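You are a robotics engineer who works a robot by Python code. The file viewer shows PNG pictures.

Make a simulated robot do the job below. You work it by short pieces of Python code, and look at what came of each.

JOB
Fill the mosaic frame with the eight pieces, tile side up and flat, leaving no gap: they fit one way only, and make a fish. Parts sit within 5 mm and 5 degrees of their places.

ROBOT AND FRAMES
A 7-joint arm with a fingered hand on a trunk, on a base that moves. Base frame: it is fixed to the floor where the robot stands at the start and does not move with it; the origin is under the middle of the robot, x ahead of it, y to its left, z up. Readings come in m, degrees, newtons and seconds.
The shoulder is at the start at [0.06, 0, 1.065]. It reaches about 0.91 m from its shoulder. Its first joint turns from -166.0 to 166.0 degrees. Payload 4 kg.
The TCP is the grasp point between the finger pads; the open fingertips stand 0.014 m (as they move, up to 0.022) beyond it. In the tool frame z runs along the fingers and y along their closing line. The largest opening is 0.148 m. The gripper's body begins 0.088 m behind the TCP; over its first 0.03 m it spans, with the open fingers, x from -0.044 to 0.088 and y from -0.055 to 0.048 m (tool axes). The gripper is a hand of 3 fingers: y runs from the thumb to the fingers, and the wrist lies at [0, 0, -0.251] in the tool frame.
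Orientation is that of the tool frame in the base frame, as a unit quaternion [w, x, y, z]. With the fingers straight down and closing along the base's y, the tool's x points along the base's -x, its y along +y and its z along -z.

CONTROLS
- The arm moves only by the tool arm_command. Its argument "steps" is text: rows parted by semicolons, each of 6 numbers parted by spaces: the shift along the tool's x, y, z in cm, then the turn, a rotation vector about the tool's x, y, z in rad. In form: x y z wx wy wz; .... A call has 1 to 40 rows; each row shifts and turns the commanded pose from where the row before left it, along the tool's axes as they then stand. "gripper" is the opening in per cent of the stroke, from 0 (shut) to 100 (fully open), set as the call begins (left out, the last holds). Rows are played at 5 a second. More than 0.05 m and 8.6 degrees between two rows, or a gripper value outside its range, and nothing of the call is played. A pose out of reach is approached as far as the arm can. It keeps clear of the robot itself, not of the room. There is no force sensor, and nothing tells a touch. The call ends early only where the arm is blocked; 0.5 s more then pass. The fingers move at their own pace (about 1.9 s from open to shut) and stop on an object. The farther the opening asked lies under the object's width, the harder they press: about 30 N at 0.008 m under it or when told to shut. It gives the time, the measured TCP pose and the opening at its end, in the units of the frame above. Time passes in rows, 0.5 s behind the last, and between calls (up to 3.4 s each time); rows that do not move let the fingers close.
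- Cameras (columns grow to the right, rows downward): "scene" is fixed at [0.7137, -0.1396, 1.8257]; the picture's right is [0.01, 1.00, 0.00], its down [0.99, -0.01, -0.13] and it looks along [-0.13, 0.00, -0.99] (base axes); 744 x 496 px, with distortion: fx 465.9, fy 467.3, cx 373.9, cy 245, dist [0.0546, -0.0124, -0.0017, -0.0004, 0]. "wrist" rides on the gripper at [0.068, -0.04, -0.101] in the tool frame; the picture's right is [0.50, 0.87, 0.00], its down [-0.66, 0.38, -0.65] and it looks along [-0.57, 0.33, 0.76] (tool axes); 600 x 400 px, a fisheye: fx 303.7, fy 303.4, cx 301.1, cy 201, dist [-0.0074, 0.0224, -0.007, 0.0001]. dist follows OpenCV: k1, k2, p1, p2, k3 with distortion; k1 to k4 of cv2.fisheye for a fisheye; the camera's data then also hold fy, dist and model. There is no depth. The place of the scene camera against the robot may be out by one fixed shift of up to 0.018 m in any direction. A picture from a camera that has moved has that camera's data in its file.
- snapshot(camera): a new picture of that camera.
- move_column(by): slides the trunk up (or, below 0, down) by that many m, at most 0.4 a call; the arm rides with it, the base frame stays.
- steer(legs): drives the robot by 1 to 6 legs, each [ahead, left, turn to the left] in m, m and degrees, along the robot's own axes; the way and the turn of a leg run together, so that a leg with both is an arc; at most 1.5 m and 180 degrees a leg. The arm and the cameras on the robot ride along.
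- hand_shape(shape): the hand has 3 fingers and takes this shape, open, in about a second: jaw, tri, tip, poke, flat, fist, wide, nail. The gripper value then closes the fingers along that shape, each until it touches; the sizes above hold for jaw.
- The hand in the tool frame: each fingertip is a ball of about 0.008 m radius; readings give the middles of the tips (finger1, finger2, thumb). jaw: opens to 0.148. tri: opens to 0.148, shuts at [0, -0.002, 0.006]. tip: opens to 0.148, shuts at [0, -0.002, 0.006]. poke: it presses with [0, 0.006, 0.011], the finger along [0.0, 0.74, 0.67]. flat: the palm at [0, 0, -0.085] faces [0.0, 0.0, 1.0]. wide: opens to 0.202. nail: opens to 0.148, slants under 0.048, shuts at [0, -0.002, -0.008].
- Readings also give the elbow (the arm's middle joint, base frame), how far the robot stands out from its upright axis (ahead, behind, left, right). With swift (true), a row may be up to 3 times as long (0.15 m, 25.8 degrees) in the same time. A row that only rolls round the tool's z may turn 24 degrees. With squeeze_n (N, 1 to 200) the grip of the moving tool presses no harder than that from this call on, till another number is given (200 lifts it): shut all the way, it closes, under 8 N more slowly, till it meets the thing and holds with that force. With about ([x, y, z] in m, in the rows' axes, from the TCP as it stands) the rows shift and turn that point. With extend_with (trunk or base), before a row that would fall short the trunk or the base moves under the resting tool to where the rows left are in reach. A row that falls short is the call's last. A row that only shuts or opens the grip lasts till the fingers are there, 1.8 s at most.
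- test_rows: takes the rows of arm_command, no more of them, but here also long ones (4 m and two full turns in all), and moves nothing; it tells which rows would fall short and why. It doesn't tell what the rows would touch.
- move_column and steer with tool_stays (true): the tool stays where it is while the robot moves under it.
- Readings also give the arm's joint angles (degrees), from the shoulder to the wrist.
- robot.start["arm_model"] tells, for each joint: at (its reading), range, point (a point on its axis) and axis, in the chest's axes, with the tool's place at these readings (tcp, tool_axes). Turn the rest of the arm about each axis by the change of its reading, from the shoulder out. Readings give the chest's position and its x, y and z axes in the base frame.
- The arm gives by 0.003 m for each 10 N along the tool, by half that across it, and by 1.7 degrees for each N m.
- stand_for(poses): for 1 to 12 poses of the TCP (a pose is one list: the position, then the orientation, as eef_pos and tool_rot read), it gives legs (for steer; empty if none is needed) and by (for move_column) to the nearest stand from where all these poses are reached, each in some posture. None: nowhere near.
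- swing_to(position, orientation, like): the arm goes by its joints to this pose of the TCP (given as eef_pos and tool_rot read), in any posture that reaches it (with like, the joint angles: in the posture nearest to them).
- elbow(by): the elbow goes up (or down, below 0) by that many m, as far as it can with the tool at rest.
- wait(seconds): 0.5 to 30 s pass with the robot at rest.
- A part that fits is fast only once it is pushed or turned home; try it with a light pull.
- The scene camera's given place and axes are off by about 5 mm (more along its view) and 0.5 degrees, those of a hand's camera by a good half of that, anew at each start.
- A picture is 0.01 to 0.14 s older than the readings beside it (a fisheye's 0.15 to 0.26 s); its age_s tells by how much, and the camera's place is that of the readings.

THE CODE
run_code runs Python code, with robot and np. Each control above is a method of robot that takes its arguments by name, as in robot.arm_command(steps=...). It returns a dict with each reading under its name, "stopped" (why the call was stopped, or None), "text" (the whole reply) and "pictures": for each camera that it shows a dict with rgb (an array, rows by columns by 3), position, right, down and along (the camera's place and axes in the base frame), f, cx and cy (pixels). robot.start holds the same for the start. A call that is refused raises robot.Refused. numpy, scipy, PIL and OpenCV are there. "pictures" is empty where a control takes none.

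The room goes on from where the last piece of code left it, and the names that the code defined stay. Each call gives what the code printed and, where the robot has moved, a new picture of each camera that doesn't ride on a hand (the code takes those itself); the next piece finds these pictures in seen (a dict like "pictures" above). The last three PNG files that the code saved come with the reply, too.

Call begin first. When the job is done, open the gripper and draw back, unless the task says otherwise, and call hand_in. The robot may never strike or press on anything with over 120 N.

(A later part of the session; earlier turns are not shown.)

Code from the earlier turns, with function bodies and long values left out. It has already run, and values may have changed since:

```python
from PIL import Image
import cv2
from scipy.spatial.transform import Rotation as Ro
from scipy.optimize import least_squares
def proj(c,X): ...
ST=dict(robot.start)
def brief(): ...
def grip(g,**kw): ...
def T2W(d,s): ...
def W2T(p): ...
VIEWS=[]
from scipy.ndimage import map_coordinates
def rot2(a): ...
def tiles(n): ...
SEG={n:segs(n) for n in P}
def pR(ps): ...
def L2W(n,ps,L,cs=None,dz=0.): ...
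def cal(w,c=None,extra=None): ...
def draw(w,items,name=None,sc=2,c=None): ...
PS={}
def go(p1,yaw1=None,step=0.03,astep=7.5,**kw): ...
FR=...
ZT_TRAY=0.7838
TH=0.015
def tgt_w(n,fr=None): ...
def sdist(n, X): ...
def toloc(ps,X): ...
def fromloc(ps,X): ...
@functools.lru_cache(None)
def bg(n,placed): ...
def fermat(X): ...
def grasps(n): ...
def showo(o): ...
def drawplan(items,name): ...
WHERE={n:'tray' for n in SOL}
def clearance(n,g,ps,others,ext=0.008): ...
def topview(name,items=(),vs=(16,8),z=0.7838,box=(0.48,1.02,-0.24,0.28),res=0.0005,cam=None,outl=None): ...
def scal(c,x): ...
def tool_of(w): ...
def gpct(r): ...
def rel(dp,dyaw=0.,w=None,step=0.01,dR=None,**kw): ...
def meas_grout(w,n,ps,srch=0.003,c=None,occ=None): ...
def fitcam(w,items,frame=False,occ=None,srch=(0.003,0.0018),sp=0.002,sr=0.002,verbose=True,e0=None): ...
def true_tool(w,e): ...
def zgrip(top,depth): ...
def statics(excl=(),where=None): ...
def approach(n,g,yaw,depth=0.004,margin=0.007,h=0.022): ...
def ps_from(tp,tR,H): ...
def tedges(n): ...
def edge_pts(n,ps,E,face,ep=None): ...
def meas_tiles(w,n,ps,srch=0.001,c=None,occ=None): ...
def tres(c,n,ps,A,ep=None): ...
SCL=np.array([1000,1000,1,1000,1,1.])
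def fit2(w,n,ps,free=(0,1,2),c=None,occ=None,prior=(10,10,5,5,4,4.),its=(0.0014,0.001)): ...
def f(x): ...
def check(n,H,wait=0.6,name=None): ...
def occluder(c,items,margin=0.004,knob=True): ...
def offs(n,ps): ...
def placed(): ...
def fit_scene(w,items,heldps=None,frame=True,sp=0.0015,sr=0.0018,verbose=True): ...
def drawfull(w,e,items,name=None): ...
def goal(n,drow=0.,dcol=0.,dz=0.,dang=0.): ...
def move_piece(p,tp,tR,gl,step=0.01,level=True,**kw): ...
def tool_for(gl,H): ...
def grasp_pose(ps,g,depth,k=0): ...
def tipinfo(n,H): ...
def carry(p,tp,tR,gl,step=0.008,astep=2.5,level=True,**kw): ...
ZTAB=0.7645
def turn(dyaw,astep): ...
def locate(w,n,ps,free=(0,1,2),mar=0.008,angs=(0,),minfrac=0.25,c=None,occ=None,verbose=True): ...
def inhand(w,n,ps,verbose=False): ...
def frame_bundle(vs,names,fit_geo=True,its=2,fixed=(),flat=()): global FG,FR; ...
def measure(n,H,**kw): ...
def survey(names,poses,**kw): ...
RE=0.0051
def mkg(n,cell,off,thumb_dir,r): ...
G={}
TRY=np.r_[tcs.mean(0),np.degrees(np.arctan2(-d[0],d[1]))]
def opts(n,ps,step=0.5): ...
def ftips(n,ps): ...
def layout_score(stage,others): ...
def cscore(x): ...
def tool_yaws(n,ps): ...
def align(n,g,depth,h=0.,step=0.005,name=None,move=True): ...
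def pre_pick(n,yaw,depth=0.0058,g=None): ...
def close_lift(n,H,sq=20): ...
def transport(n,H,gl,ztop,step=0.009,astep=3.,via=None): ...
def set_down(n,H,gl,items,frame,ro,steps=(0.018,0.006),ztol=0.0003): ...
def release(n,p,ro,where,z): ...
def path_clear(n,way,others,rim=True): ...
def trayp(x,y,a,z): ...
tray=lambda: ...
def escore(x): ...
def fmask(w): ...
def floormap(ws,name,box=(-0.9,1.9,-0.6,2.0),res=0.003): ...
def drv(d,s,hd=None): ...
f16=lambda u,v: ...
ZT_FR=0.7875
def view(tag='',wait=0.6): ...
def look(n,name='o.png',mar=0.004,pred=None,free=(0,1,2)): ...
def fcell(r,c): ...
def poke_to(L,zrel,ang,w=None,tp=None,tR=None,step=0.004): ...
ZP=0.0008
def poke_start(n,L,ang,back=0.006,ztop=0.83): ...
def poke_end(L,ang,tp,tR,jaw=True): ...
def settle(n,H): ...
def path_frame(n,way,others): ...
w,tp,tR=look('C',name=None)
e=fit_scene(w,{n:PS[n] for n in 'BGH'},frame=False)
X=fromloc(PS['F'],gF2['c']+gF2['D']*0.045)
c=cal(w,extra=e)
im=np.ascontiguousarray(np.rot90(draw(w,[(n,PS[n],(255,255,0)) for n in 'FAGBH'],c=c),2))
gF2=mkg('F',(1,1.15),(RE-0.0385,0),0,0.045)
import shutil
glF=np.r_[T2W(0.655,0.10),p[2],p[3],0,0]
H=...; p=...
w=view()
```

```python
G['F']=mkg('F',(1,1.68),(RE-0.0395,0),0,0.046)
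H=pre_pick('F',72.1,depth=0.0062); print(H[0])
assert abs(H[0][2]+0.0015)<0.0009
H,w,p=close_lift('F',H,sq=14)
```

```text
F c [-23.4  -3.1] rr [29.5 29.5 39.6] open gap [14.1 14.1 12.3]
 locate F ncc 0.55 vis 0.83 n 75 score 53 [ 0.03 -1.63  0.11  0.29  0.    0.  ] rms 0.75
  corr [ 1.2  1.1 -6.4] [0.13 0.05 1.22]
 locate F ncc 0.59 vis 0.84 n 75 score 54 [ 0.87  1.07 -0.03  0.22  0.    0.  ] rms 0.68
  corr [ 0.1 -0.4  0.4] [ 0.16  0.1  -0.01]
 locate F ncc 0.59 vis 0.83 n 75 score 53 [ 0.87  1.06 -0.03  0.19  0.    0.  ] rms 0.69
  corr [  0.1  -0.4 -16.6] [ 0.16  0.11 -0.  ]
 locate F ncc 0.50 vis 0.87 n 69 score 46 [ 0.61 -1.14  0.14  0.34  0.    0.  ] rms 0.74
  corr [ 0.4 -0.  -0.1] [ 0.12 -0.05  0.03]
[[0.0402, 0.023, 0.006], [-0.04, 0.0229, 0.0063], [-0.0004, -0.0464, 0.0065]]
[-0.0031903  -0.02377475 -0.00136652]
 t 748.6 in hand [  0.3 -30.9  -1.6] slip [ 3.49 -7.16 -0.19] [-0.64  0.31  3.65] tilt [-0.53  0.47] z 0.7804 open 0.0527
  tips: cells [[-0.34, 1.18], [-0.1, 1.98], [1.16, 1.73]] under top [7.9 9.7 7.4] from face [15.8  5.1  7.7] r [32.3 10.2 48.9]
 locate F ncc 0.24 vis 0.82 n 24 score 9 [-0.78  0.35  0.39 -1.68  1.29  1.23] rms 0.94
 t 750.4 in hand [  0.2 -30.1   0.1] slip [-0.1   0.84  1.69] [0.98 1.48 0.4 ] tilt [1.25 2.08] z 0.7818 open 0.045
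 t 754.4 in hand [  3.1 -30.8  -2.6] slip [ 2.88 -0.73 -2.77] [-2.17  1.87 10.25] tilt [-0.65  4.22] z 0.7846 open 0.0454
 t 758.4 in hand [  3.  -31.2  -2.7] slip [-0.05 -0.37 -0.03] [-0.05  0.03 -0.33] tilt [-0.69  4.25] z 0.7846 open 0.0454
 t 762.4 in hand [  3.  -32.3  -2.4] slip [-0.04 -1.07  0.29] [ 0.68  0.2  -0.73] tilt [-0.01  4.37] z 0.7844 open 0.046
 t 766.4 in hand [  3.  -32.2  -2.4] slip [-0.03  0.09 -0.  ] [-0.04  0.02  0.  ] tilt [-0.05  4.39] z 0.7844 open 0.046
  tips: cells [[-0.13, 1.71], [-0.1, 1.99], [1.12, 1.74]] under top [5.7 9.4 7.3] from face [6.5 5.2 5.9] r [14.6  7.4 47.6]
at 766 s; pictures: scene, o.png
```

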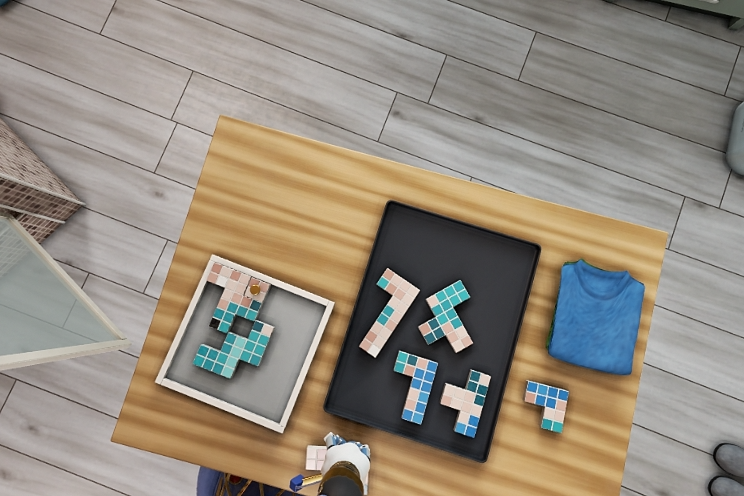

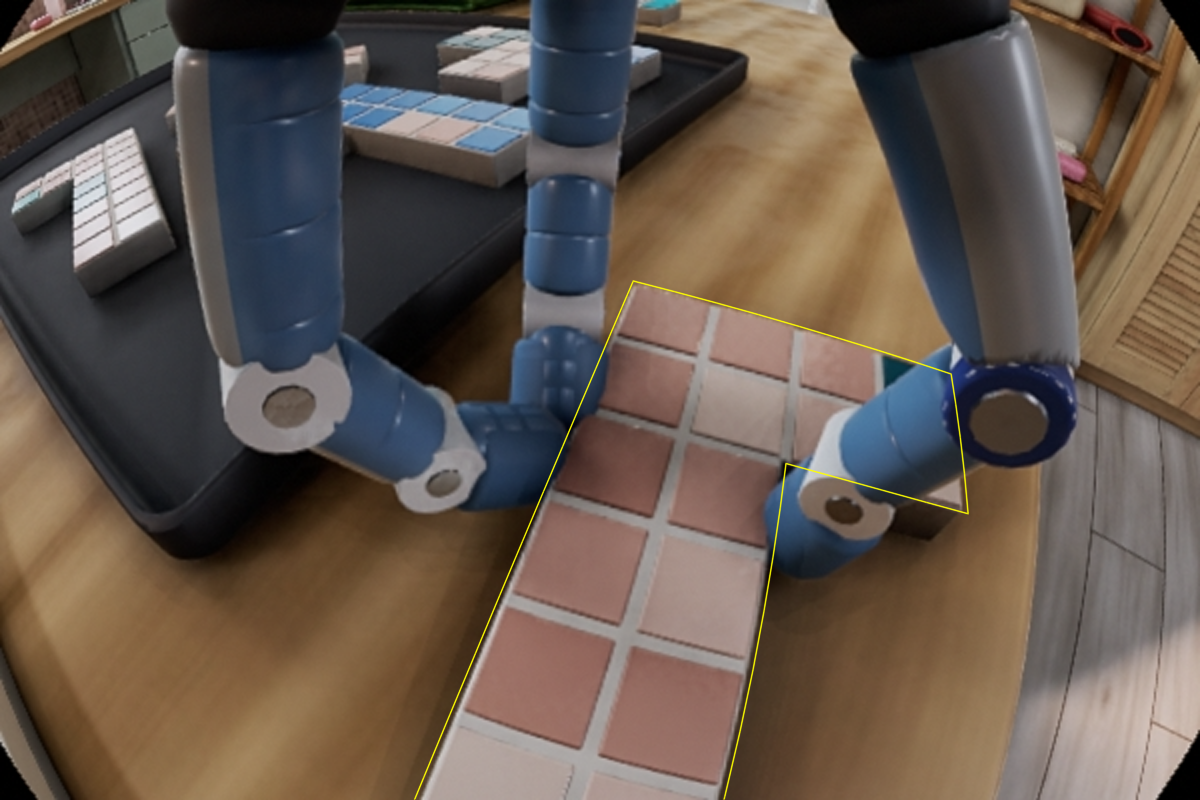

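```python
rel([0,0,-0.0032],step=0.001); H,w,p=check('F',H)
grip(gpct(0.058)); rel([0,0,0.012],step=0.004); rel([0,0,0.03],step=0.01)
w=view(); WHERE['F']='table'; PS['F']=locate(w,'F',np.r_[p[:3],ZTAB+TH+0.0003,0,0],(0,1,2),mar=0.01,angs=(-6,-3,0,3,6)); print(PS['F'],W2T(PS['F']),W2T(opts('F',PS['F']))[:,0].max())
yw=G['F']['yaw']+PS['F'][2]
H=pre_pick('F',yw,depth=0.0051); print(H[0])
assert abs(H[0][2]+0.0004)<0.0007
grip(0,squeeze_n=20); H,w,p=check('F',H,wait=2,name='o.png'); tipinfo('F',H)
```

```text
t 767.9 in hand [  3.  -31.8  -2.8] slip [ 0.04  0.37 -0.45] [ 1.14 -1.44 -0.22] tilt [0.91 2.55] z 0.7816 open 0.0458
 locate F ncc 0.60 vis 0.77 n 77 score 53 [ 1.17  0.4  -0.93  0.    0.    0.  ] rms 0.92
[ 1.04942404 -0.1916857  -4.85335053  0.7798      0.          0.        ] [0.66430113 0.09632971] 0.7163102453550827
 locate F ncc 0.51 vis 0.82 n 78 score 54 [-0.79 -1.08 -0.08 -0.44  0.    0.  ] rms 0.78
  corr [ 0.8  0.7 -6.2] [ 0.06  0.14 -0.09]
 locate F ncc 0.58 vis 0.83 n 77 score 55 [ 0.57 -1.08 -0.1   0.36  0.    0.  ] rms 0.72
  corr [-0.2 -0.3 -0.3] [ 0.01  0.22 -0.06]
 locate F ncc 0.58 vis 0.83 n 76 score 54 [ 0.61 -1.07 -0.09  0.29  0.    0.  ] rms 0.74
  corr [ -0.1  -0.3 -17.3] [ 0.01  0.21 -0.05]
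 locate F ncc 0.52 vis 0.87 n 71 score 49 [-0.39 -0.07 -0.16  0.26  0.    0.  ] rms 0.74
  corr [-0.6 -0.  -0.2] [ 0.05  0.26 -0.05]
[[0.0388, 0.0223, 0.0063], [-0.0401, 0.023, 0.0064], [0.0001, -0.0461, 0.0055]]
[-0.00298353 -0.02280221 -0.00009936]
 t 783.3 in hand [ -3.4 -23.2  -1.5] slip [-0.41 -0.41 -1.42] [ 0.46  1.68 -0.46] tilt [0.61 1.62] z 0.7811 open 0.0493
  tips: cells [[-0.12, 1.39], [-0.11, 1.96], [1.09, 1.67]] under top [3.7 3.8 6.4] from face [6.1 5.7 4.8] r [19.5 19.7 38.1]
at 783 s; pictures: scene, o.png
```

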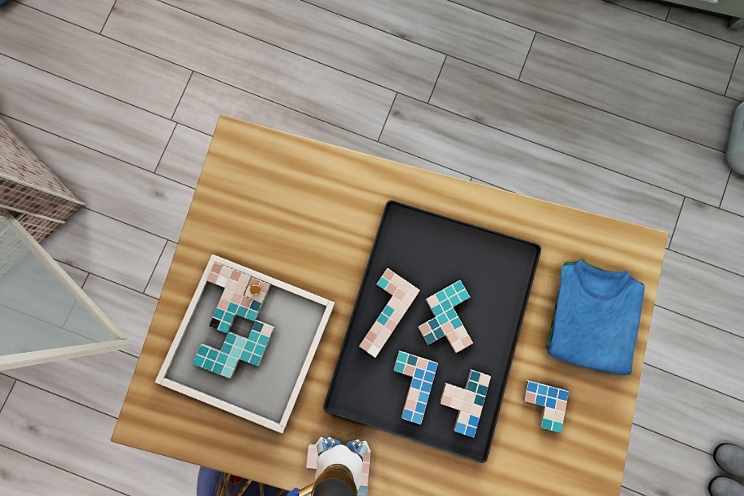

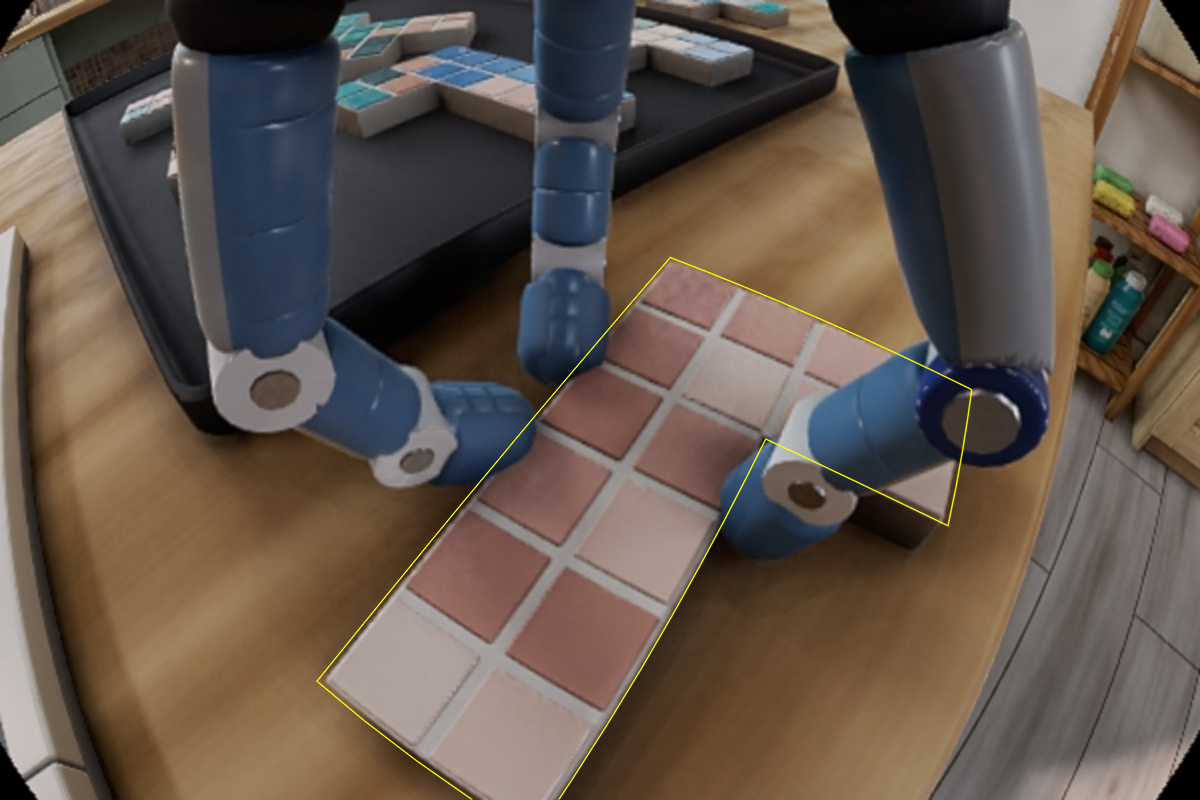

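```python
grip(gpct(0.047)); rel([0,0,0.012],step=0.004); rel([0,0,0.03],step=0.01)
w=view(); PS['F']=locate(w,'F',np.r_[p[:3],ZTAB+TH+0.0003,0,0],(0,1,2),mar=0.01,angs=(-3,0,3))
G['F']=mkg('F',(1,2),(-0.0182,0.0182),-45,0.042)
G['G']=mkg('G',(1,1),(-0.0182,0.0182),-45,0.042)
G['A']=mkg('A',(1,3),(0.0182,0.0182),225,0.042)
print(tool_yaws('F',PS['F']),tool_yaws('F',tgt_w('F')))
H=pre_pick('F',tool_yaws('F',PS['F'])[1],depth=0.0053); print(H[0])
assert abs(H[0][2]+0.0006)<0.0008
H,w,p=close_lift('F',H)
```

```text
locate F ncc 0.59 vis 0.81 n 81 score 54 [-0.81  0.37 -0.09  0.    0.    0.  ] rms 0.88
F c [-7.2 29.2] rr [32. 32. 33.] open gap [15.5 15.5 12.2]
G c [-29.2   7.2] rr [32. 32. 33.] open gap [15.5 15.5 12.2]
A c [ 5. 49.] rr [32. 32. 33.] open gap [15.5 15.5 12.2]
[np.float64(39.56224777712552), np.float64(159.56224777712555), np.float64(-80.43775222287451)] [np.float64(23.23422206504921), np.float64(143.2342220650492), np.float64(-96.76577793495079)]
 locate F ncc 0.80 vis 0.82 n 79 score 52 [1.11 0.8  0.2  0.3  0.   0.  ] rms 0.92
  corr [-0.5  1.7 -6.6] [-0.08  0.21  0.19]
 locate F ncc 0.72 vis 0.83 n 76 score 49 [-1.03  0.24  0.25 -1.2   0.    0.  ] rms 0.96
  corr [ 0.2 -0.2 -0.5] [-0.07 -0.23  0.19]
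 locate F ncc 0.72 vis 0.83 n 77 score 51 [-1.06  0.26  0.24 -1.12  0.    0.  ] rms 0.94
  corr [  0.2  -0.2 -17.5] [-0.06 -0.23  0.19]
 locate F ncc 0.65 vis 0.87 n 71 score 44 [ 1.2  -0.08  0.24  0.24  0.    0.  ] rms 0.93
  corr [0.3 0.1 0.2] [-0.11 -0.24  0.15]
[[0.0356, 0.0205, 0.0059], [-0.0358, 0.0207, 0.0065], [0.0005, -0.0427, 0.006]]
[ 0.01483278  0.02607327 -0.00084598]
 t 799.9 in hand [14.1 26.  -1.1] slip [-0.71 -0.11 -0.3 ] [ 0.42  0.65 -0.37] tilt [0.51 0.61] z 0.7799 open 0.0506
  tips: cells [[1.11, 1.9], [-0.09, 2.22], [0.76, 3.09]] under top [5.9 7.2 6.9] from face [5.2 4.7 4.7] r [31.9 31.  31.2]
 t 801.8 in hand [14.7 26.1 -1. ] slip [0.61 0.18 0.17] [0.3  0.06 0.71] tilt [0.58 0.36] z 0.7838 open 0.0506
 t 805.8 in hand [14.7 26.2 -0.9] slip [-0.05  0.01  0.09] [ 0.1   0.06 -0.04] tilt [0.68 0.41] z 0.7837 open 0.0506
  tips: cells [[1.13, 1.87], [-0.1, 2.22], [0.76, 3.1]] under top [5.3 6.5 7.1] from face [6.2 5.2 5. ] r [33.4 31.5 31.2]
at 806 s; pictures: scene, o.png
```

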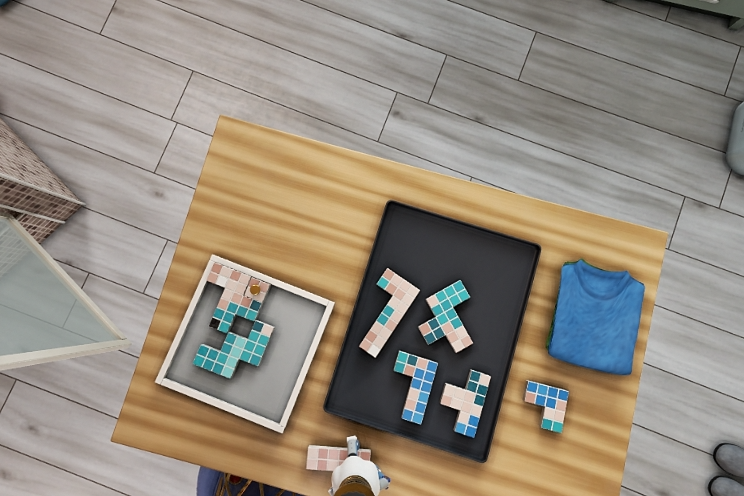

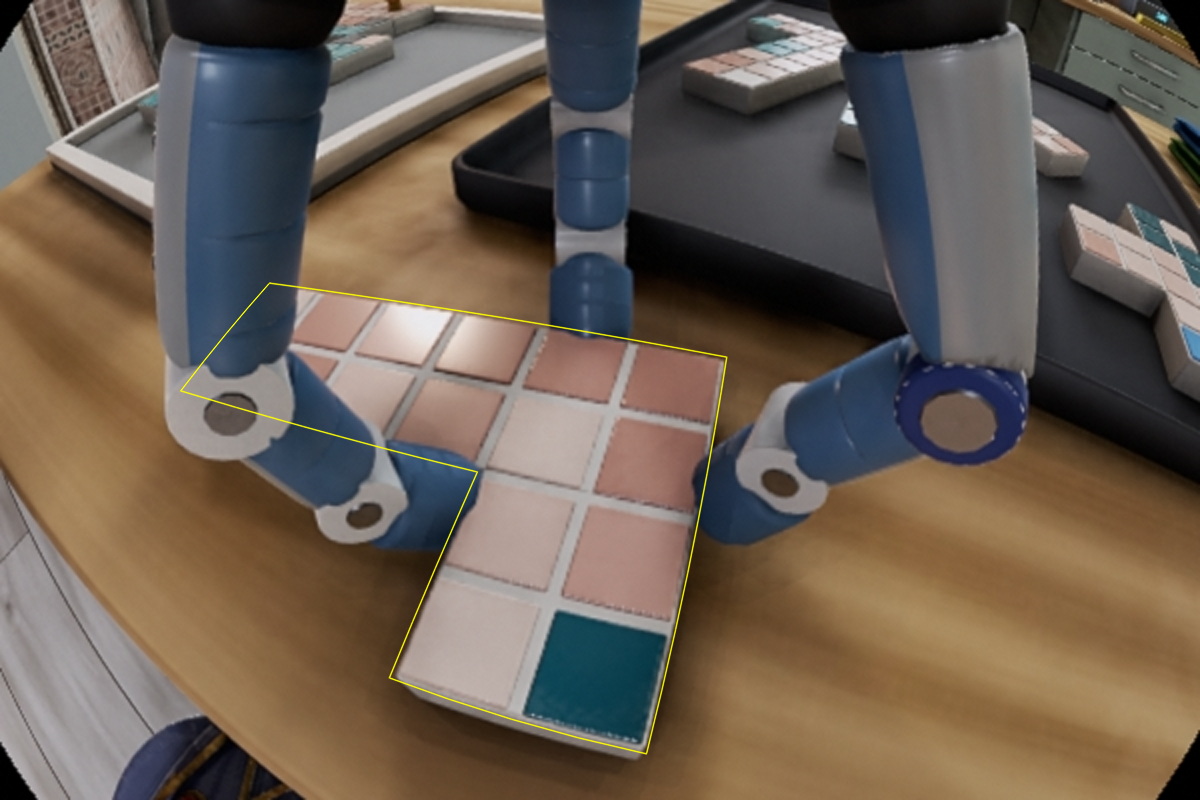

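```python
transport('F',H,goal('F',0.008,0.006),0.814)
H,w,p,tp,tR=measure('F',H)
carry(p,tp,tR,goal('F',0.002,-0.0002,0.019),step=0.003); H,w,p,tp,tR=measure('F',H,name='o.png')
```

```text
rows 36 turn -17.2
t 815.3 p [ 0.7445 -0.259   0.814 ] yaw 142.55 z-axis [ 0.003  0.001 -1.   ] open 0.05 J [19.3, 65.9, 29.5, 73.4, -36.1, 49.9, -49.6] base [1.3408, -0.451, 164.0] chest [1.3415, -0.4552, 1.1433]
 scene {'C': 56, 'D': 46} frame 0 e [ 0.1 -0.2  0.7 -0.9 -1.5  1.9] rms 0.89 sd [0.2  0.25 0.24]
 t 815.9 F off [ 7.1   5.8  -0.38 27.45  0.76  0.3 ] slip [-0.2  0.8  0.2] [-0.2 -0.  -0.1]
 scene {'C': 44, 'D': 45} frame 4 e [-0.8 -0.4 -0.5 -1.5 -0.3  3. ] rms 0.97 sd [0.19 0.18 0.16]
 t 817.7 F off [ 1.1  -0.51 -0.41 18.95 -0.27  0.1 ] slip [ 0.1 -0.  -0.1] [ 0.  -0.1 -0. ]
at 818 s; pictures: scene, o.png
```

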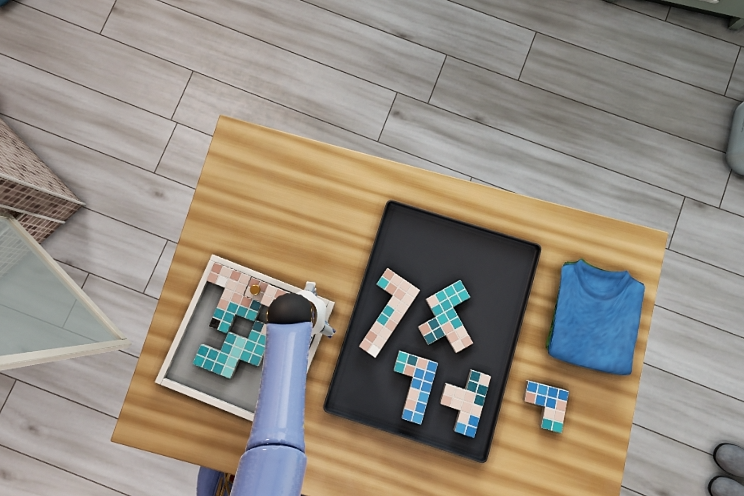

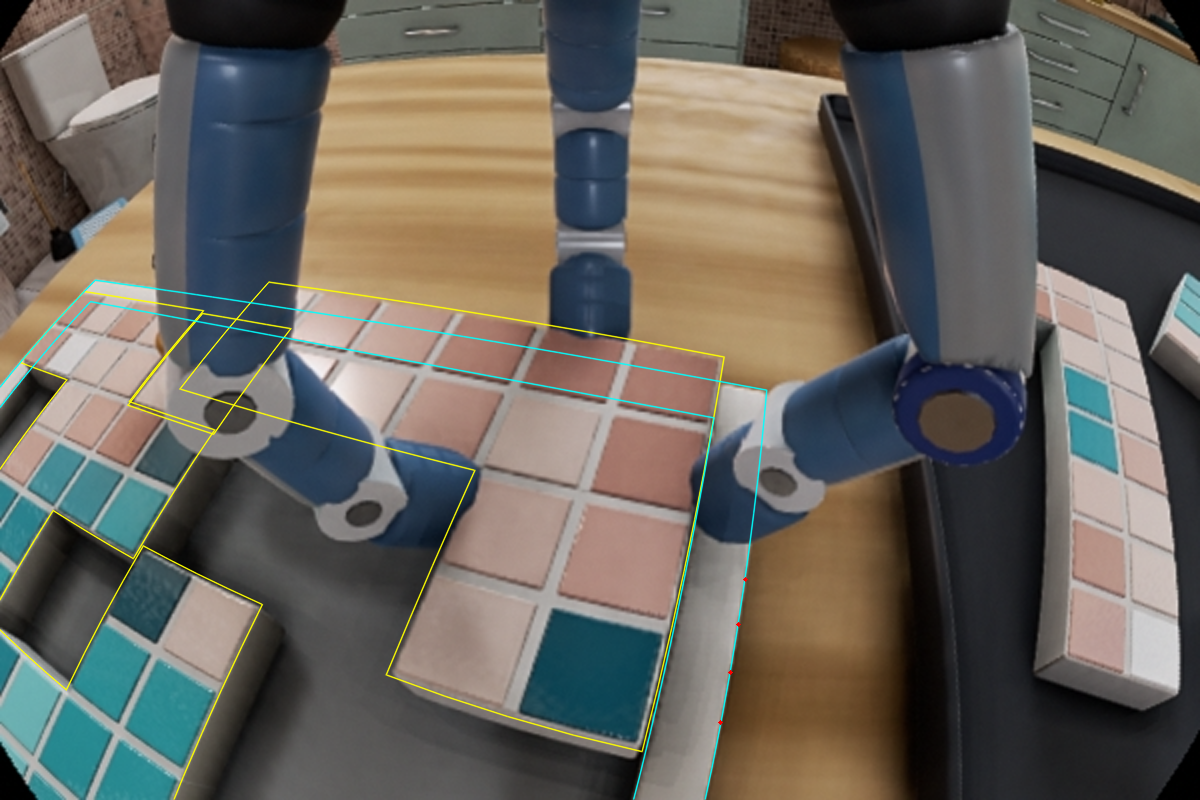

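```python
def servo(n,H,p,tp,tR,drow,dcol,dz,dang=0.,tol=0.25,atol=0.15,its=6,rowtol=None,coltol=None,name='o.png'):
    for it in range(its):
        gl=goal(n,drow,dcol,dz,dang); o=offs(n,p); er=o[:4]-[drow*1000,dcol*1000,dang,dz*1000]
        if it>0 and abs(er[0])<(rowtol or tol) and abs(er[1])<(coltol or tol) and abs(er[2])<atol and abs(er[3])<0.6: break
        carry(p,tp,tR,gl,step=0.002,level=False); H0=H; H,w,p,tp,tR=measure(n,H,name=name)
        if np.degrees((H0[1].inv()*H[1]).magnitude())>0.9 or np.linalg.norm(H0[0]-H[0])>0.0008: print(' moved in the hand'); break
    return H,p,tp,tR
H,p,tp,tR=servo('F',H,p,tp,tR,0.002,-0.0002,0.0165,rowtol=0.7)
H,p,tp,tR=servo('F',H,p,tp,tR,0.002,-0.0002,0.0125,rowtol=0.7,its=3)
H,p,tp,tR=servo('F',H,p,tp,tR,0.002,-0.0002,0.0095,rowtol=0.7,its=3)
```

```text
scene {'C': 43, 'D': 46} frame 0 e [-1.5 -1.4  0.1 -0.5 -2.2  2.6] rms 1.01 sd [0.2  0.24 0.24]
 t 819.0 F off [ 1.85  0.09  0.12 17.21 -0.12  0.04] slip [ 0. -0.  0.] [ 0.1  0.  -0. ]
 scene {'C': 44, 'D': 45} frame 1 e [-0.1 -0.4  0.5 -1.1 -0.2  1.4] rms 0.99 sd [0.19 0.21 0.19]
 t 820.2 F off [ 2.64 -1.11  0.29 15.63  0.05  0.06] slip [0.1 0.1 0.1] [0.2 0.1 0.2]
 scene {'C': 46, 'D': 46} frame 2 e [-0.7 -1.  -0.3 -2.4 -0.6  3.3] rms 1.00 sd [0.19 0.19 0.17]
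 t 821.2 F off [ 2.96  0.04  0.3  16.79 -0.21  0.04] slip [-0.  0. -0.] [-0.2 -0.1 -0. ]
 scene {'C': 43, 'D': 44} frame 5 e [-0.9 -1.   0.4 -2.4  0.3  3.1] rms 0.94 sd [0.19 0.17 0.16]
 t 822.2 F off [ 1.48 -0.38 -0.25 16.98 -0.18  0.14] slip [-0.1  0.  -0.1] [-0.1  0.1 -0.1]
 scene {'C': 41, 'D': 47} frame 0 e [-0.6 -0.9  0.  -1.5 -1.6  2.4] rms 1.03 sd [0.21 0.26 0.24]
 t 823.3 F off [ 1.05  0.74 -0.29 16.52 -0.18  0.14] slip [-0.  -0.  -0.1] [-0. -0. -0.]
 scene {'C': 44, 'D': 46} frame 0 e [-0.2 -1.1 -0.4 -0.2 -1.5  2.4] rms 0.96 sd [0.2  0.24 0.24]
 t 824.3 F off [ 2.41  0.18  0.25 16.81 -0.09  0.17] slip [ 0. -0. -0.] [0. 0. 0.]
 scene {'C': 42, 'D': 44} frame 5 e [-0.4 -0.5 -0.6 -1.6 -0.6  2.9] rms 0.94 sd [0.18 0.16 0.16]
 t 825.9 F off [ 2.27 -0.87  0.24 12.21  0.17  0.02] slip [ 0.1 -0.  -0. ] [ 0.3 -0.1  0. ]
 scene {'C': 40, 'D': 44} frame 1 e [-0.3  0.3 -0.3 -2.  -0.6  1.2] rms 0.95 sd [0.21 0.25 0.24]
 t 827.1 F off [ 1.63 -0.08 -0.55 13.04 -0.17 -0.07] slip [-0.2  0.3  0.1] [ 0.1  0.1 -0.3]
 scene {'C': 40, 'D': 41} frame 0 e [-0.4 -1.1  0.4 -0.4 -1.9  1.6] rms 0.95 sd [0.21 0.26 0.24]
 t 828.1 F off [ 1.81  0.04 -0.06 12.25 -0.07 -0.15] slip [ 0.1 -0.1 -0.1] [ 0.1 -0.1 -0. ]
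 scene {'C': 42, 'D': 44} frame 0 e [-0.4  0.4 -0.7 -0.4 -2.7  2.7] rms 0.94 sd [0.2  0.24 0.22]
 t 829.4 F off [ 2.43 -0.51 -0.12  9.93 -0.62  0.31] slip [-0.3  0.1  0. ] [-0.7  0.2 -0.1]
 scene {'C': 41, 'D': 43} frame 3 e [ 0.8 -1.2  0.3 -0.9 -1.2  2.5] rms 0.95 sd [0.18 0.16 0.17]
 t 830.4 F off [ 1.58 -0.87 -0.06  8.93 -0.79  0.28] slip [ 0.1 -0.1 -0.2] [-0.1 -0.   0.1]
 scene {'C': 42, 'D': 45} frame 0 e [-0.4 -0.7 -1.4  0.1 -1.9  2.3] rms 0.98 sd [0.2  0.24 0.23]
 t 831.7 F off [ 1.93  0.44  0.28 10.37 -0.14  0.36] slip [0.  0.  0.1] [0.4 0.2 0. ]
at 832 s; pictures: scene, o.png
```

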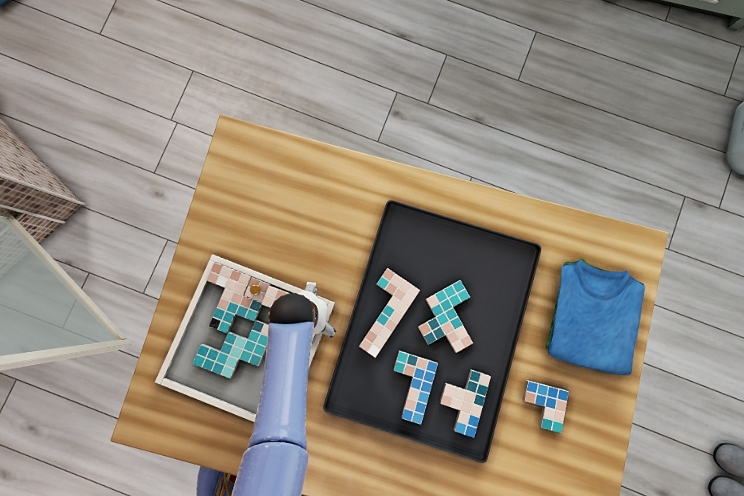

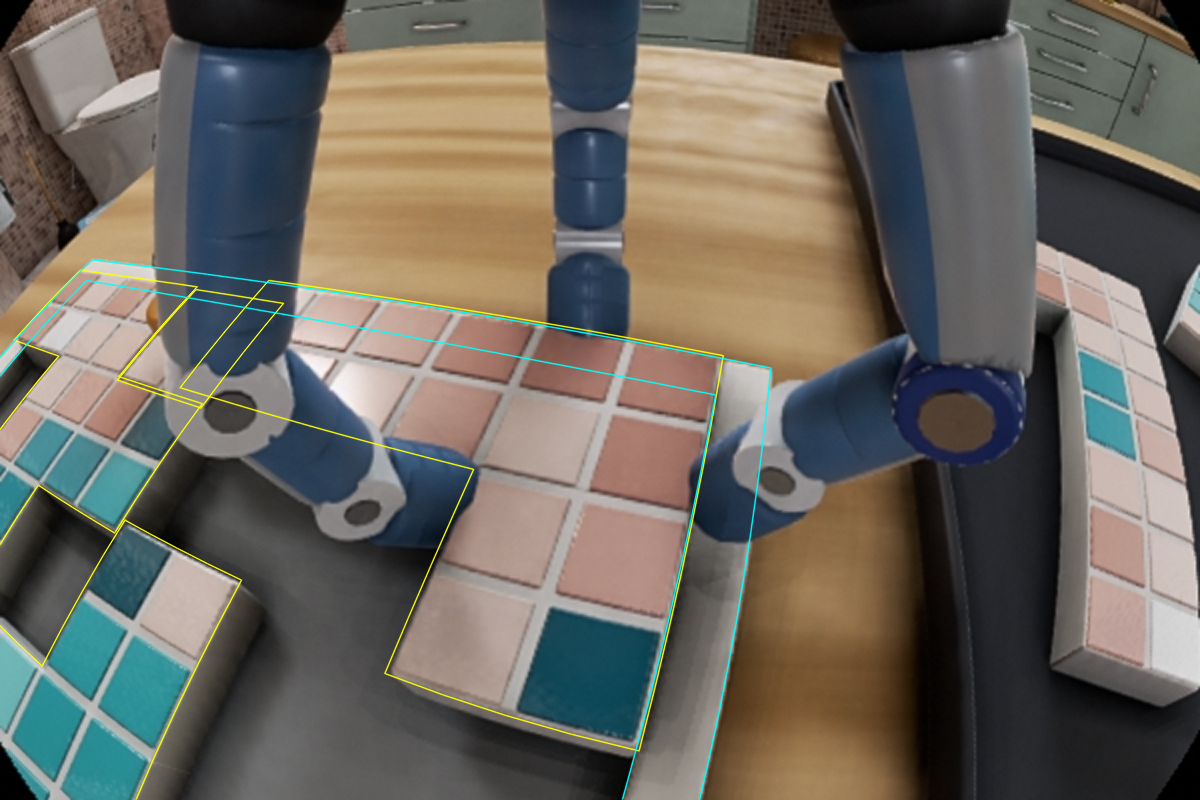

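```python
def nudge(n,H,p,tp,tR,drow,dcol,dz,dang=0.,gain=0.5,name='o.png'):
    o=offs(n,p); gl=goal(n,(o[0]+(drow*1000-o[0])*gain)/1000,(o[1]+(dcol*1000-o[1])*gain)/1000,dz,o[2]+(dang-o[2])*gain)
    carry(p,tp,tR,gl,step=0.002,level=False); H,w,p,tp,tR=measure(n,H,name=name); return H,p,tp,tR
H,p,tp,tR=nudge('F',H,p,tp,tR,0.002,-0.0002,0.0082)
o=offs('F',p); print(ST['fingertips'])
```

```text
scene {'C': 38, 'D': 41} frame 11 e [-0.7  0.3 -0.7 -3.5 -2.2  2.1] rms 0.93 sd [0.17 0.16 0.13]
 t 833.1 F off [ 3.47 -0.09  0.59  8.63 -0.39 -0.96] slip [ 0.9 -0.6 -1.1] [ 0.2 -1.4  0.3]
[[0.028, 0.0171, 0.0061], [-0.0274, 0.0158, 0.0051], [-0.0001, -0.031, 0.0044]]
at 833 s; pictures: scene, o.png
```

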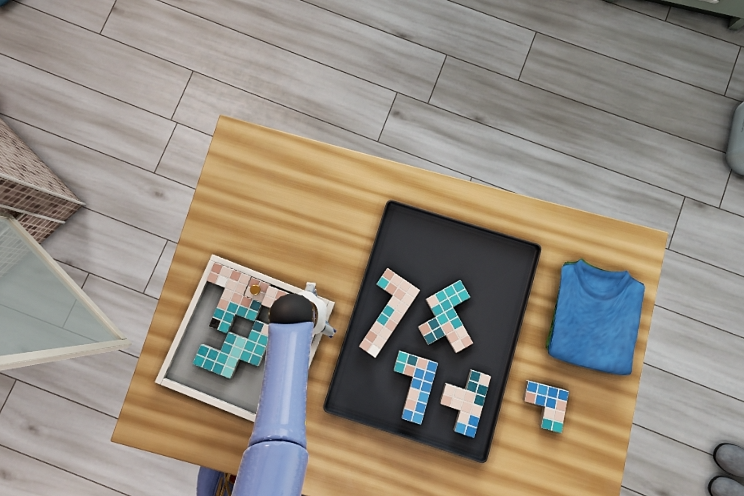

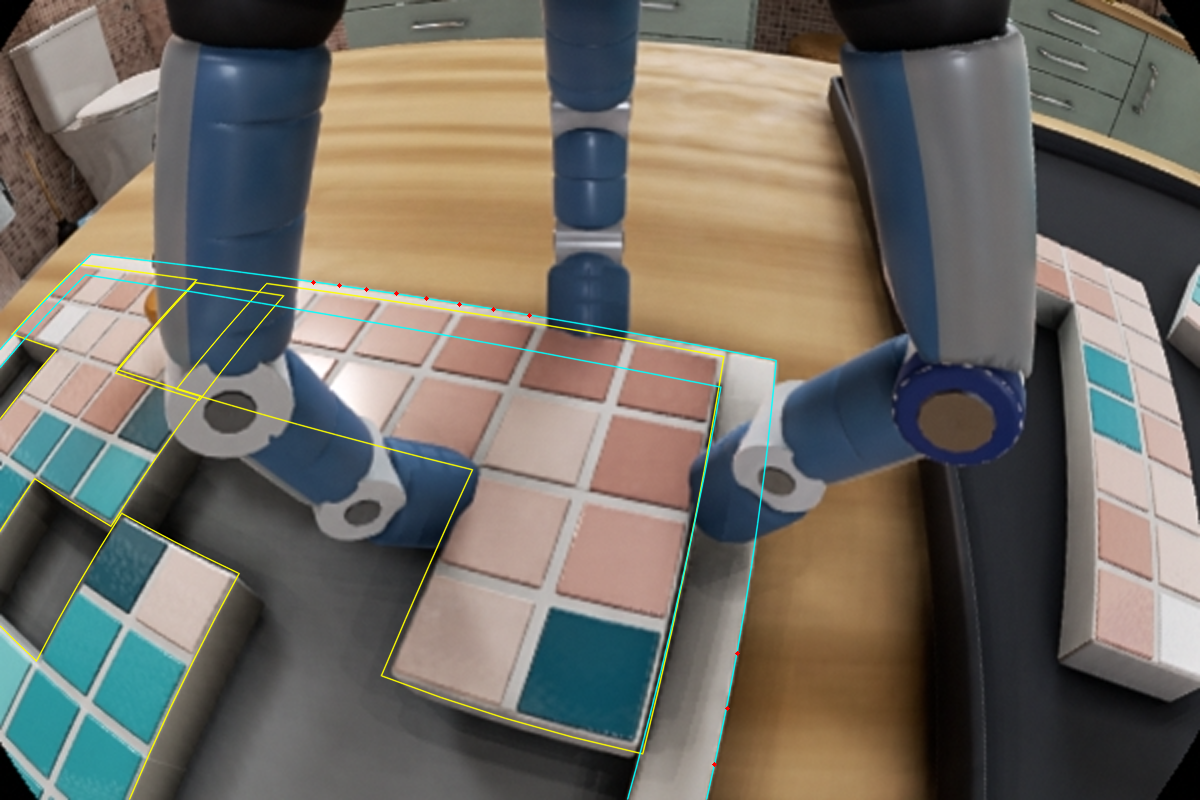

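```python
def track_pts(n):
    T=tiles(n); o=[]
    for r in range(0,9):
        for c in range(0,9):
            k=sum((r+a,c+b) in T for a in (-1,0) for b in (-1,0))
            if k==4: o.append((r/2,c/2))
    for (r,c) in T:
        for a,b in ((1,0),(0,1)):
            if (r+a,c+b) in T:
                for s in (0.3,0.7): o.append(((r+a+b*s)/2,(c+b+a*s)/2))
    return np.array(o)
REF={}
def set_ref(n,w,H): REF.update(n=n,w=w,H=H)
def norm_img(w):
    if 'ni' not in w:
        g=np.log(w['rgb'].astype(np.float32)+20); w['ni']=cv2.GaussianBlur(g,(0,0),0.8)-cv2.GaussianBlur(g,(0,0),3.5)
    return w['ni']
def track(w):
    n,w0,H0=REF['n'],REF['w'],REF['H']; inn=SEG[n][0]; L=[]
    for m,d in inn:
        t=np.array([-d[1],d[0]])
        for s in np.linspace(-0.17,0.17,9):
            for u in np.linspace(-0.06,0.06,9): L.append(m+t*s+d*u)
    L=np.array(L); p0=ps_from(*tool_of(w0),H0); uv0=proj(cal(w0),L2W(n,p0,L)); ui=np.clip(uv0.round().astype(int),0,[599,399])
    mk=cv2.dilate((fmask(w0)|fmask(w)).astype(np.uint8),np.ones((9,9)))>0
    ok=(uv0[:,0]>5)&(uv0[:,0]<594)&(uv0[:,1]>5)&(uv0[:,1]<394)&~mk[ui[:,1],ui[:,0]]; L=L[ok]; uv0=uv0[ok]
    smp=lambda im,uv: np.stack([map_coordinates(im[...,k],[uv[:,1],uv[:,0]],order=1) for k in range(3)],1)
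    I0=smp(norm_img(w0),uv0); p1=ps_from(*tool_of(w),H0); c=cal(w); N=norm_img(w)
    f=lambda x: np.r_[((smp(N,proj(c,L2W(n,p1+x/SCL,L)))-I0)/0.02).ravel(),x/1.5]
    s=least_squares(f,np.zeros(6)+1e-3,loss='soft_l1',jac=lambda x: np.stack([(f(x+e*0.03)-f(x-e*0.03))/0.06 for e in np.eye(6)],1),max_nfev=30)
    p=p1+s.x/SCL; I1=smp(N,proj(c,L2W(n,p,L))); ncc=np.corrcoef(I0.ravel(),I1.ravel())[0,1]; tp,tR=tool_of(w)
    return p,(tR.inv().apply([p[0],p[1],p[3]]-tp),tR.inv()*Ro.from_matrix(pR(p))),ncc
def measure(n,H,items=None,name=None,frame=True,wait=0.6,w=None):
    items=placed() if items is None else items; items={k:v for k,v in items.items() if k!=n}
    w=w or view(wait=wait); ncc=0
    if REF.get('n')==n: p,H2,ncc=track(w)
    if ncc<0.75: p,H2=inhand(w,n,ps_from(*tool_of(w),H)); print('  (refit, ncc %.2f)'%ncc)
    e=fit_scene(w,items,{n:p},frame); w['e']=e
    tp,tR=true_tool(w,e); p=ps_from(tp,tR,H2); w['occ']={n:p}
    print(' t',ST['clock'],n,'off',offs(n,p),'slip',((H2[0]-H[0])*1000).round(2),np.degrees((H[1].inv()*H2[1]).as_rotvec()).round(2),'ncc %.2f'%ncc)
    if name: drawfull(w,e,{**items,n:p},name)
    return H2,w,p,tp,tR
w0=VIEWS[-13]; p0,H0=inhand(w0,'F',ps_from(*tool_of(w0),H),True); set_ref('F',w0,H0); print(H0[0]); H=H0
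for v in (-9,-5,-2,-1): H,w,p,tp,tR=measure('F',H,w=VIEWS[v],name='o.png')
```

```text
locate F ncc 0.68 vis 0.74 n 57 score 33 [-0.71  0.28 -0.14 -1.09  0.16  1.01] rms 0.93
[ 0.01457474  0.02687151 -0.00076958]
 scene {'C': 41, 'D': 47} frame 0 e [-0.6 -0.9  0.  -1.5 -1.6  2.4] rms 1.03 sd [0.21 0.26 0.24]
 t 833.1 F off [ 1.18  0.73 -0.24 16.54 -0.12 -0.01] slip [ 0.16  0.08 -0.  ] [ 0.05 -0.    0.18] ncc 0.99
 scene {'C': 40, 'D': 41} frame 0 e [-0.4 -1.1  0.4 -0.4 -1.9  1.6] rms 0.95 sd [0.21 0.26 0.24]
 t 833.1 F off [ 1.72  0.01 -0.04 12.19 -0.35 -0.11] slip [-0.22  0.31  0.11] [ 0.1  -0.   -0.32] ncc 0.99
 scene {'C': 42, 'D': 45} frame 0 e [-0.4 -0.7 -1.4  0.1 -1.9  2.3] rms 0.98 sd [0.2  0.24 0.23]
 t 833.1 F off [ 2.    0.37  0.39 10.18 -0.11 -0.02] slip [0.02 0.04 0.05] [0.03 0.08 0.13] ncc 0.99
 scene {'C': 38, 'D': 42} frame 12 e [-0.7  0.3 -0.7 -3.5 -2.2  1.9] rms 0.93 sd [0.16 0.16 0.13]
 t 833.1 F off [ 2.58 -0.49  0.44  7.44 -0.04  0.  ] slip [ 0.02 -0.02 -0.03] [ 0.01 -0.05 -0.  ] ncc 0.98
at 833 s; pictures: o.png
```

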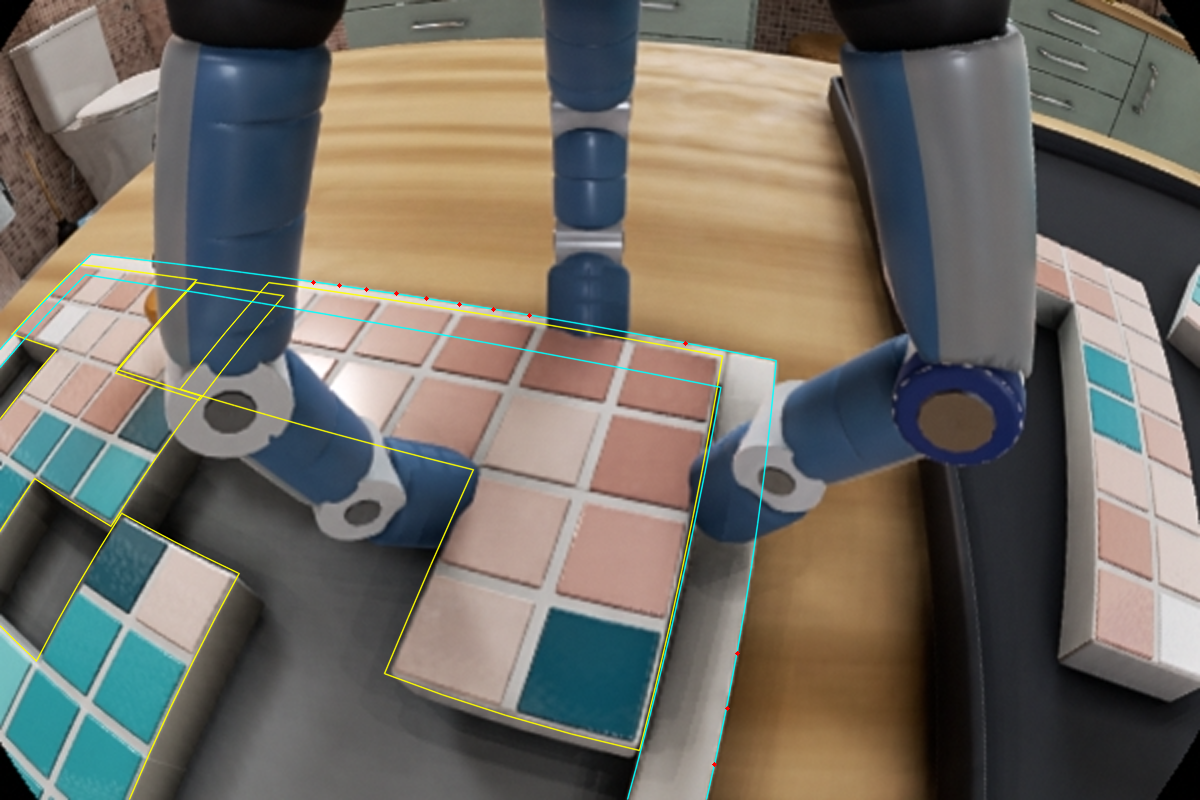

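```python
def after_release(n,p,poses,free=range(6)):
    WHERE[n]='frame'; PS[n]=np.r_[p[:3],ZT_FR,0,0]; REF.clear(); vs=[]
    for L,z,yw in poses:
        go([*fromloc(FR,L),z],yw,gripper=100); w,tp,tR=look(n,free=free); vs.append(len(VIEWS)-1)
    return vs
grip(gpct(0.041)); w=view(); q=locate(w,'F',np.r_[p[:3],ZT_FR,0,0],range(6),c=cal(w,extra=VIEWS[-2]['e'])); print(offs('F',q))
rel([0,0,0.012],step=0.004); rel([0,0,0.04],step=0.012)
vs=after_release('F',p,[([-0.05,0.05],0.86,135),([-0.03,0.06],0.86,190)])
frame_bundle(vs,['#','D','C','F'],fit_geo=False,flat=('D','C'),fixed=('#',))
```

```text
locate F ncc 0.56 vis 0.87 n 71 score 40 [ 1.21  0.13  0.33  0.57  0.28 -0.25] rms 1.06
[ 3.65  0.08  0.77  0.57  0.28 -0.25]
 t 838.9 F [ 2.71 -0.16  0.85 -0.41  0.21  0.01] n 107 tool row,col,z [-49.2  49.3] 72.1
 t 841.5 F [ 2.48 -0.35  0.77 -0.57 -0.67 -0.71] n 87 tool row,col,z [-29.6  58.6] 71.4
FR [  0.7952  -0.401  -21.7654] {'hi': 0.1324, 'ho': 0.1458, 'zw': 0.7815} rms 0.76 [42, 33]
  # n 9 off [ 0.45  0.07  0.15  0.01  0.   -0.  ]
  D n 101 off [-0.65 -0.52  0.14 -0.   -0.   -0.  ]
  C n 213 off [38.69  0.6   0.18  0.07  0.01  0.  ]
  F n 198 off [ 2.75 -0.27  0.73 -0.18 -0.11 -0.49]
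at 841 s; pictures: scene, o.png
```

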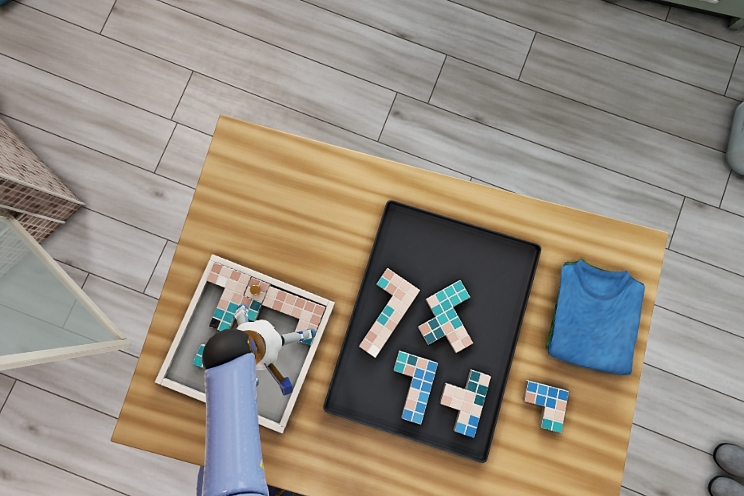

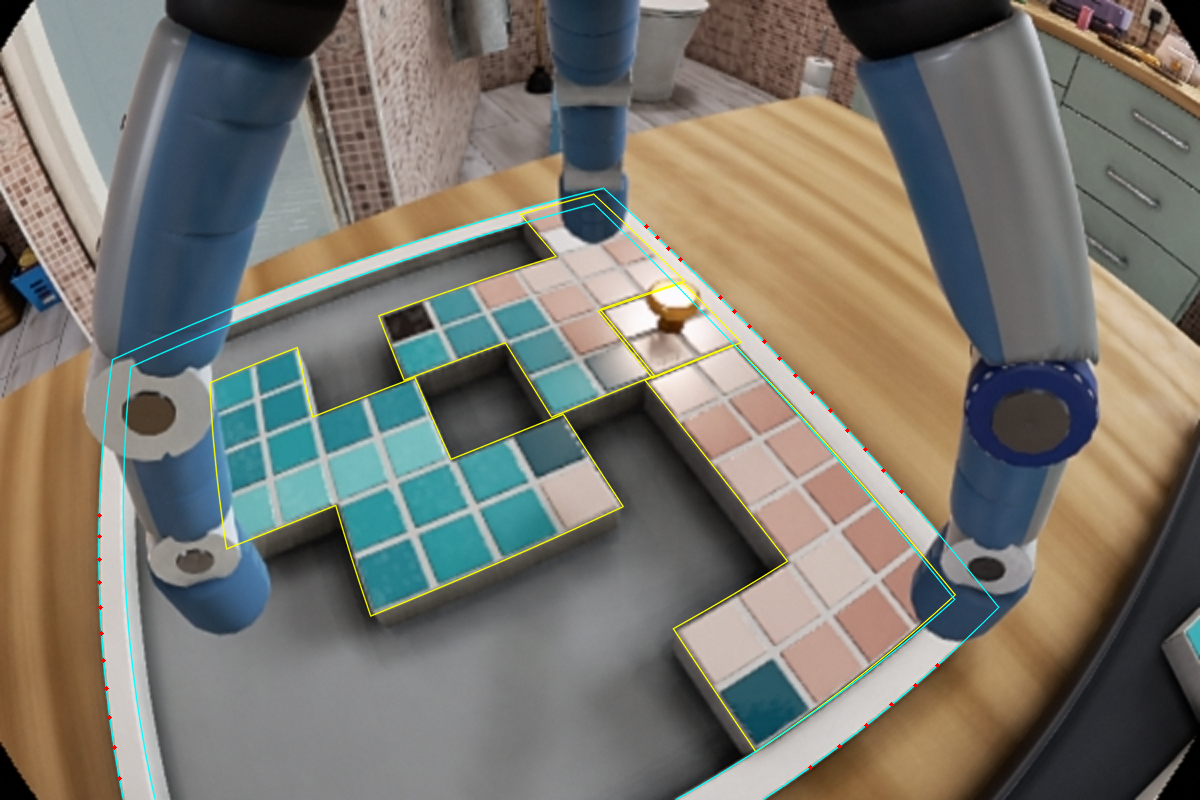

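```python
PS['F'][3:]=[ZT_FR,0,0]
def push(n,face,ang,stops,axis):
    # face: nominal point of the pushed face (frame coords); stops: offsets (m) of the piece along 'axis' to push to
    d=rot2(ang)@[1,0]; o=offs(n,PS[n]); cur=np.zeros(2); cur[axis]=o[axis]/1000
    w,tp,tR=poke_start(n,np.array(face)+cur,ang)
    for x in stops:
        cur[axis]=x; poke_to(np.array(face)+cur-d*0.0070,ZP,ang,tp=tp,tR=tR,step=0.004)
        o=offs(n,PS[n]); o2=o[:2]/1000; o2[axis]=x if abs(x)>0.002 else np.clip(x,-0.0008,0.0008)
        w,tp,tR=look(n,pred=goal(n,o2[0],o2[1],0,o[2]*0.7),mar=0.005)
    return tp,tR
tp,tR=push('F',fcell(1,4.5),180,(0.0,-0.0018),0); poke_end(None,180,tp,tR,jaw=False)
tp,tR=push('C',fcell(4,2.7),180,(0.028,0.014,0.003,-0.0005,-0.0022),0); poke_end(None,180,tp,tR,jaw=False)
```

```text
t 848.5 F [ 3.09 -0.38  0.72  0.    0.    0.  ] n 39 tool row,col,z [-72.4  66. ] 20.6
 locate F ncc 0.49 vis 0.41 n 23 score 12 [-0.5   0.14 -0.03  0.    0.    0.  ] rms 1.15
 t 850.3 F [ 2.57 -0.44  0.69  0.    0.    0.  ] n 23 tool row,col,z [-71.   66.4] 0.7
 locate F ncc 0.50 vis 0.44 n 28 score 17 [ 0.41 -0.09 -0.83  0.    0.    0.  ] rms 0.70
 t 851.9 F [ 0.42 -0.37 -0.35  0.    0.    0.  ] n 28 tool row,col,z [-81.7  65.8] 0.5
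 locate F ncc 0.53 vis 0.43 n 29 score 16 [0.27 0.12 0.29 0.   0.   0.  ] rms 1.18
 t 853.0 F [-0.59 -0.16  0.04  0.    0.    0.  ] n 29 tool row,col,z [-82.5  65.7] 0.5
 t 858.8 C [38.26  0.76  0.19  0.07  0.01  0.  ] n 72 tool row,col,z [ 96.4 -14.1] 20.6
 t 860.8 C [37.84  1.07  0.1   0.07  0.01  0.  ] n 82 tool row,col,z [ 94.8 -12.7] 1.1
 t 862.6 C [28.35  1.65 -0.2   0.    0.    0.  ] n 78 tool row,col,z [ 79.6 -12.6] 0.8
 t 864.3 C [13.76  1.01 -0.8   0.    0.    0.  ] n 78 tool row,col,z [ 64.9 -13.4] 0.0
 t 865.8 C [ 3.32  1.22 -1.    0.    0.    0.  ] n 80 tool row,col,z [ 54.4 -13.2] 0.8
 t 866.9 C [ 1.26  1.51 -0.71  0.    0.    0.  ] n 81 tool row,col,z [ 51.3 -12.7] 0.6
 t 868.2 C [-1.63  0.79  0.02  0.    0.    0.  ] n 80 tool row,col,z [ 48.2 -13.1] 0.7
at 870 s; pictures: scene, o.png
```

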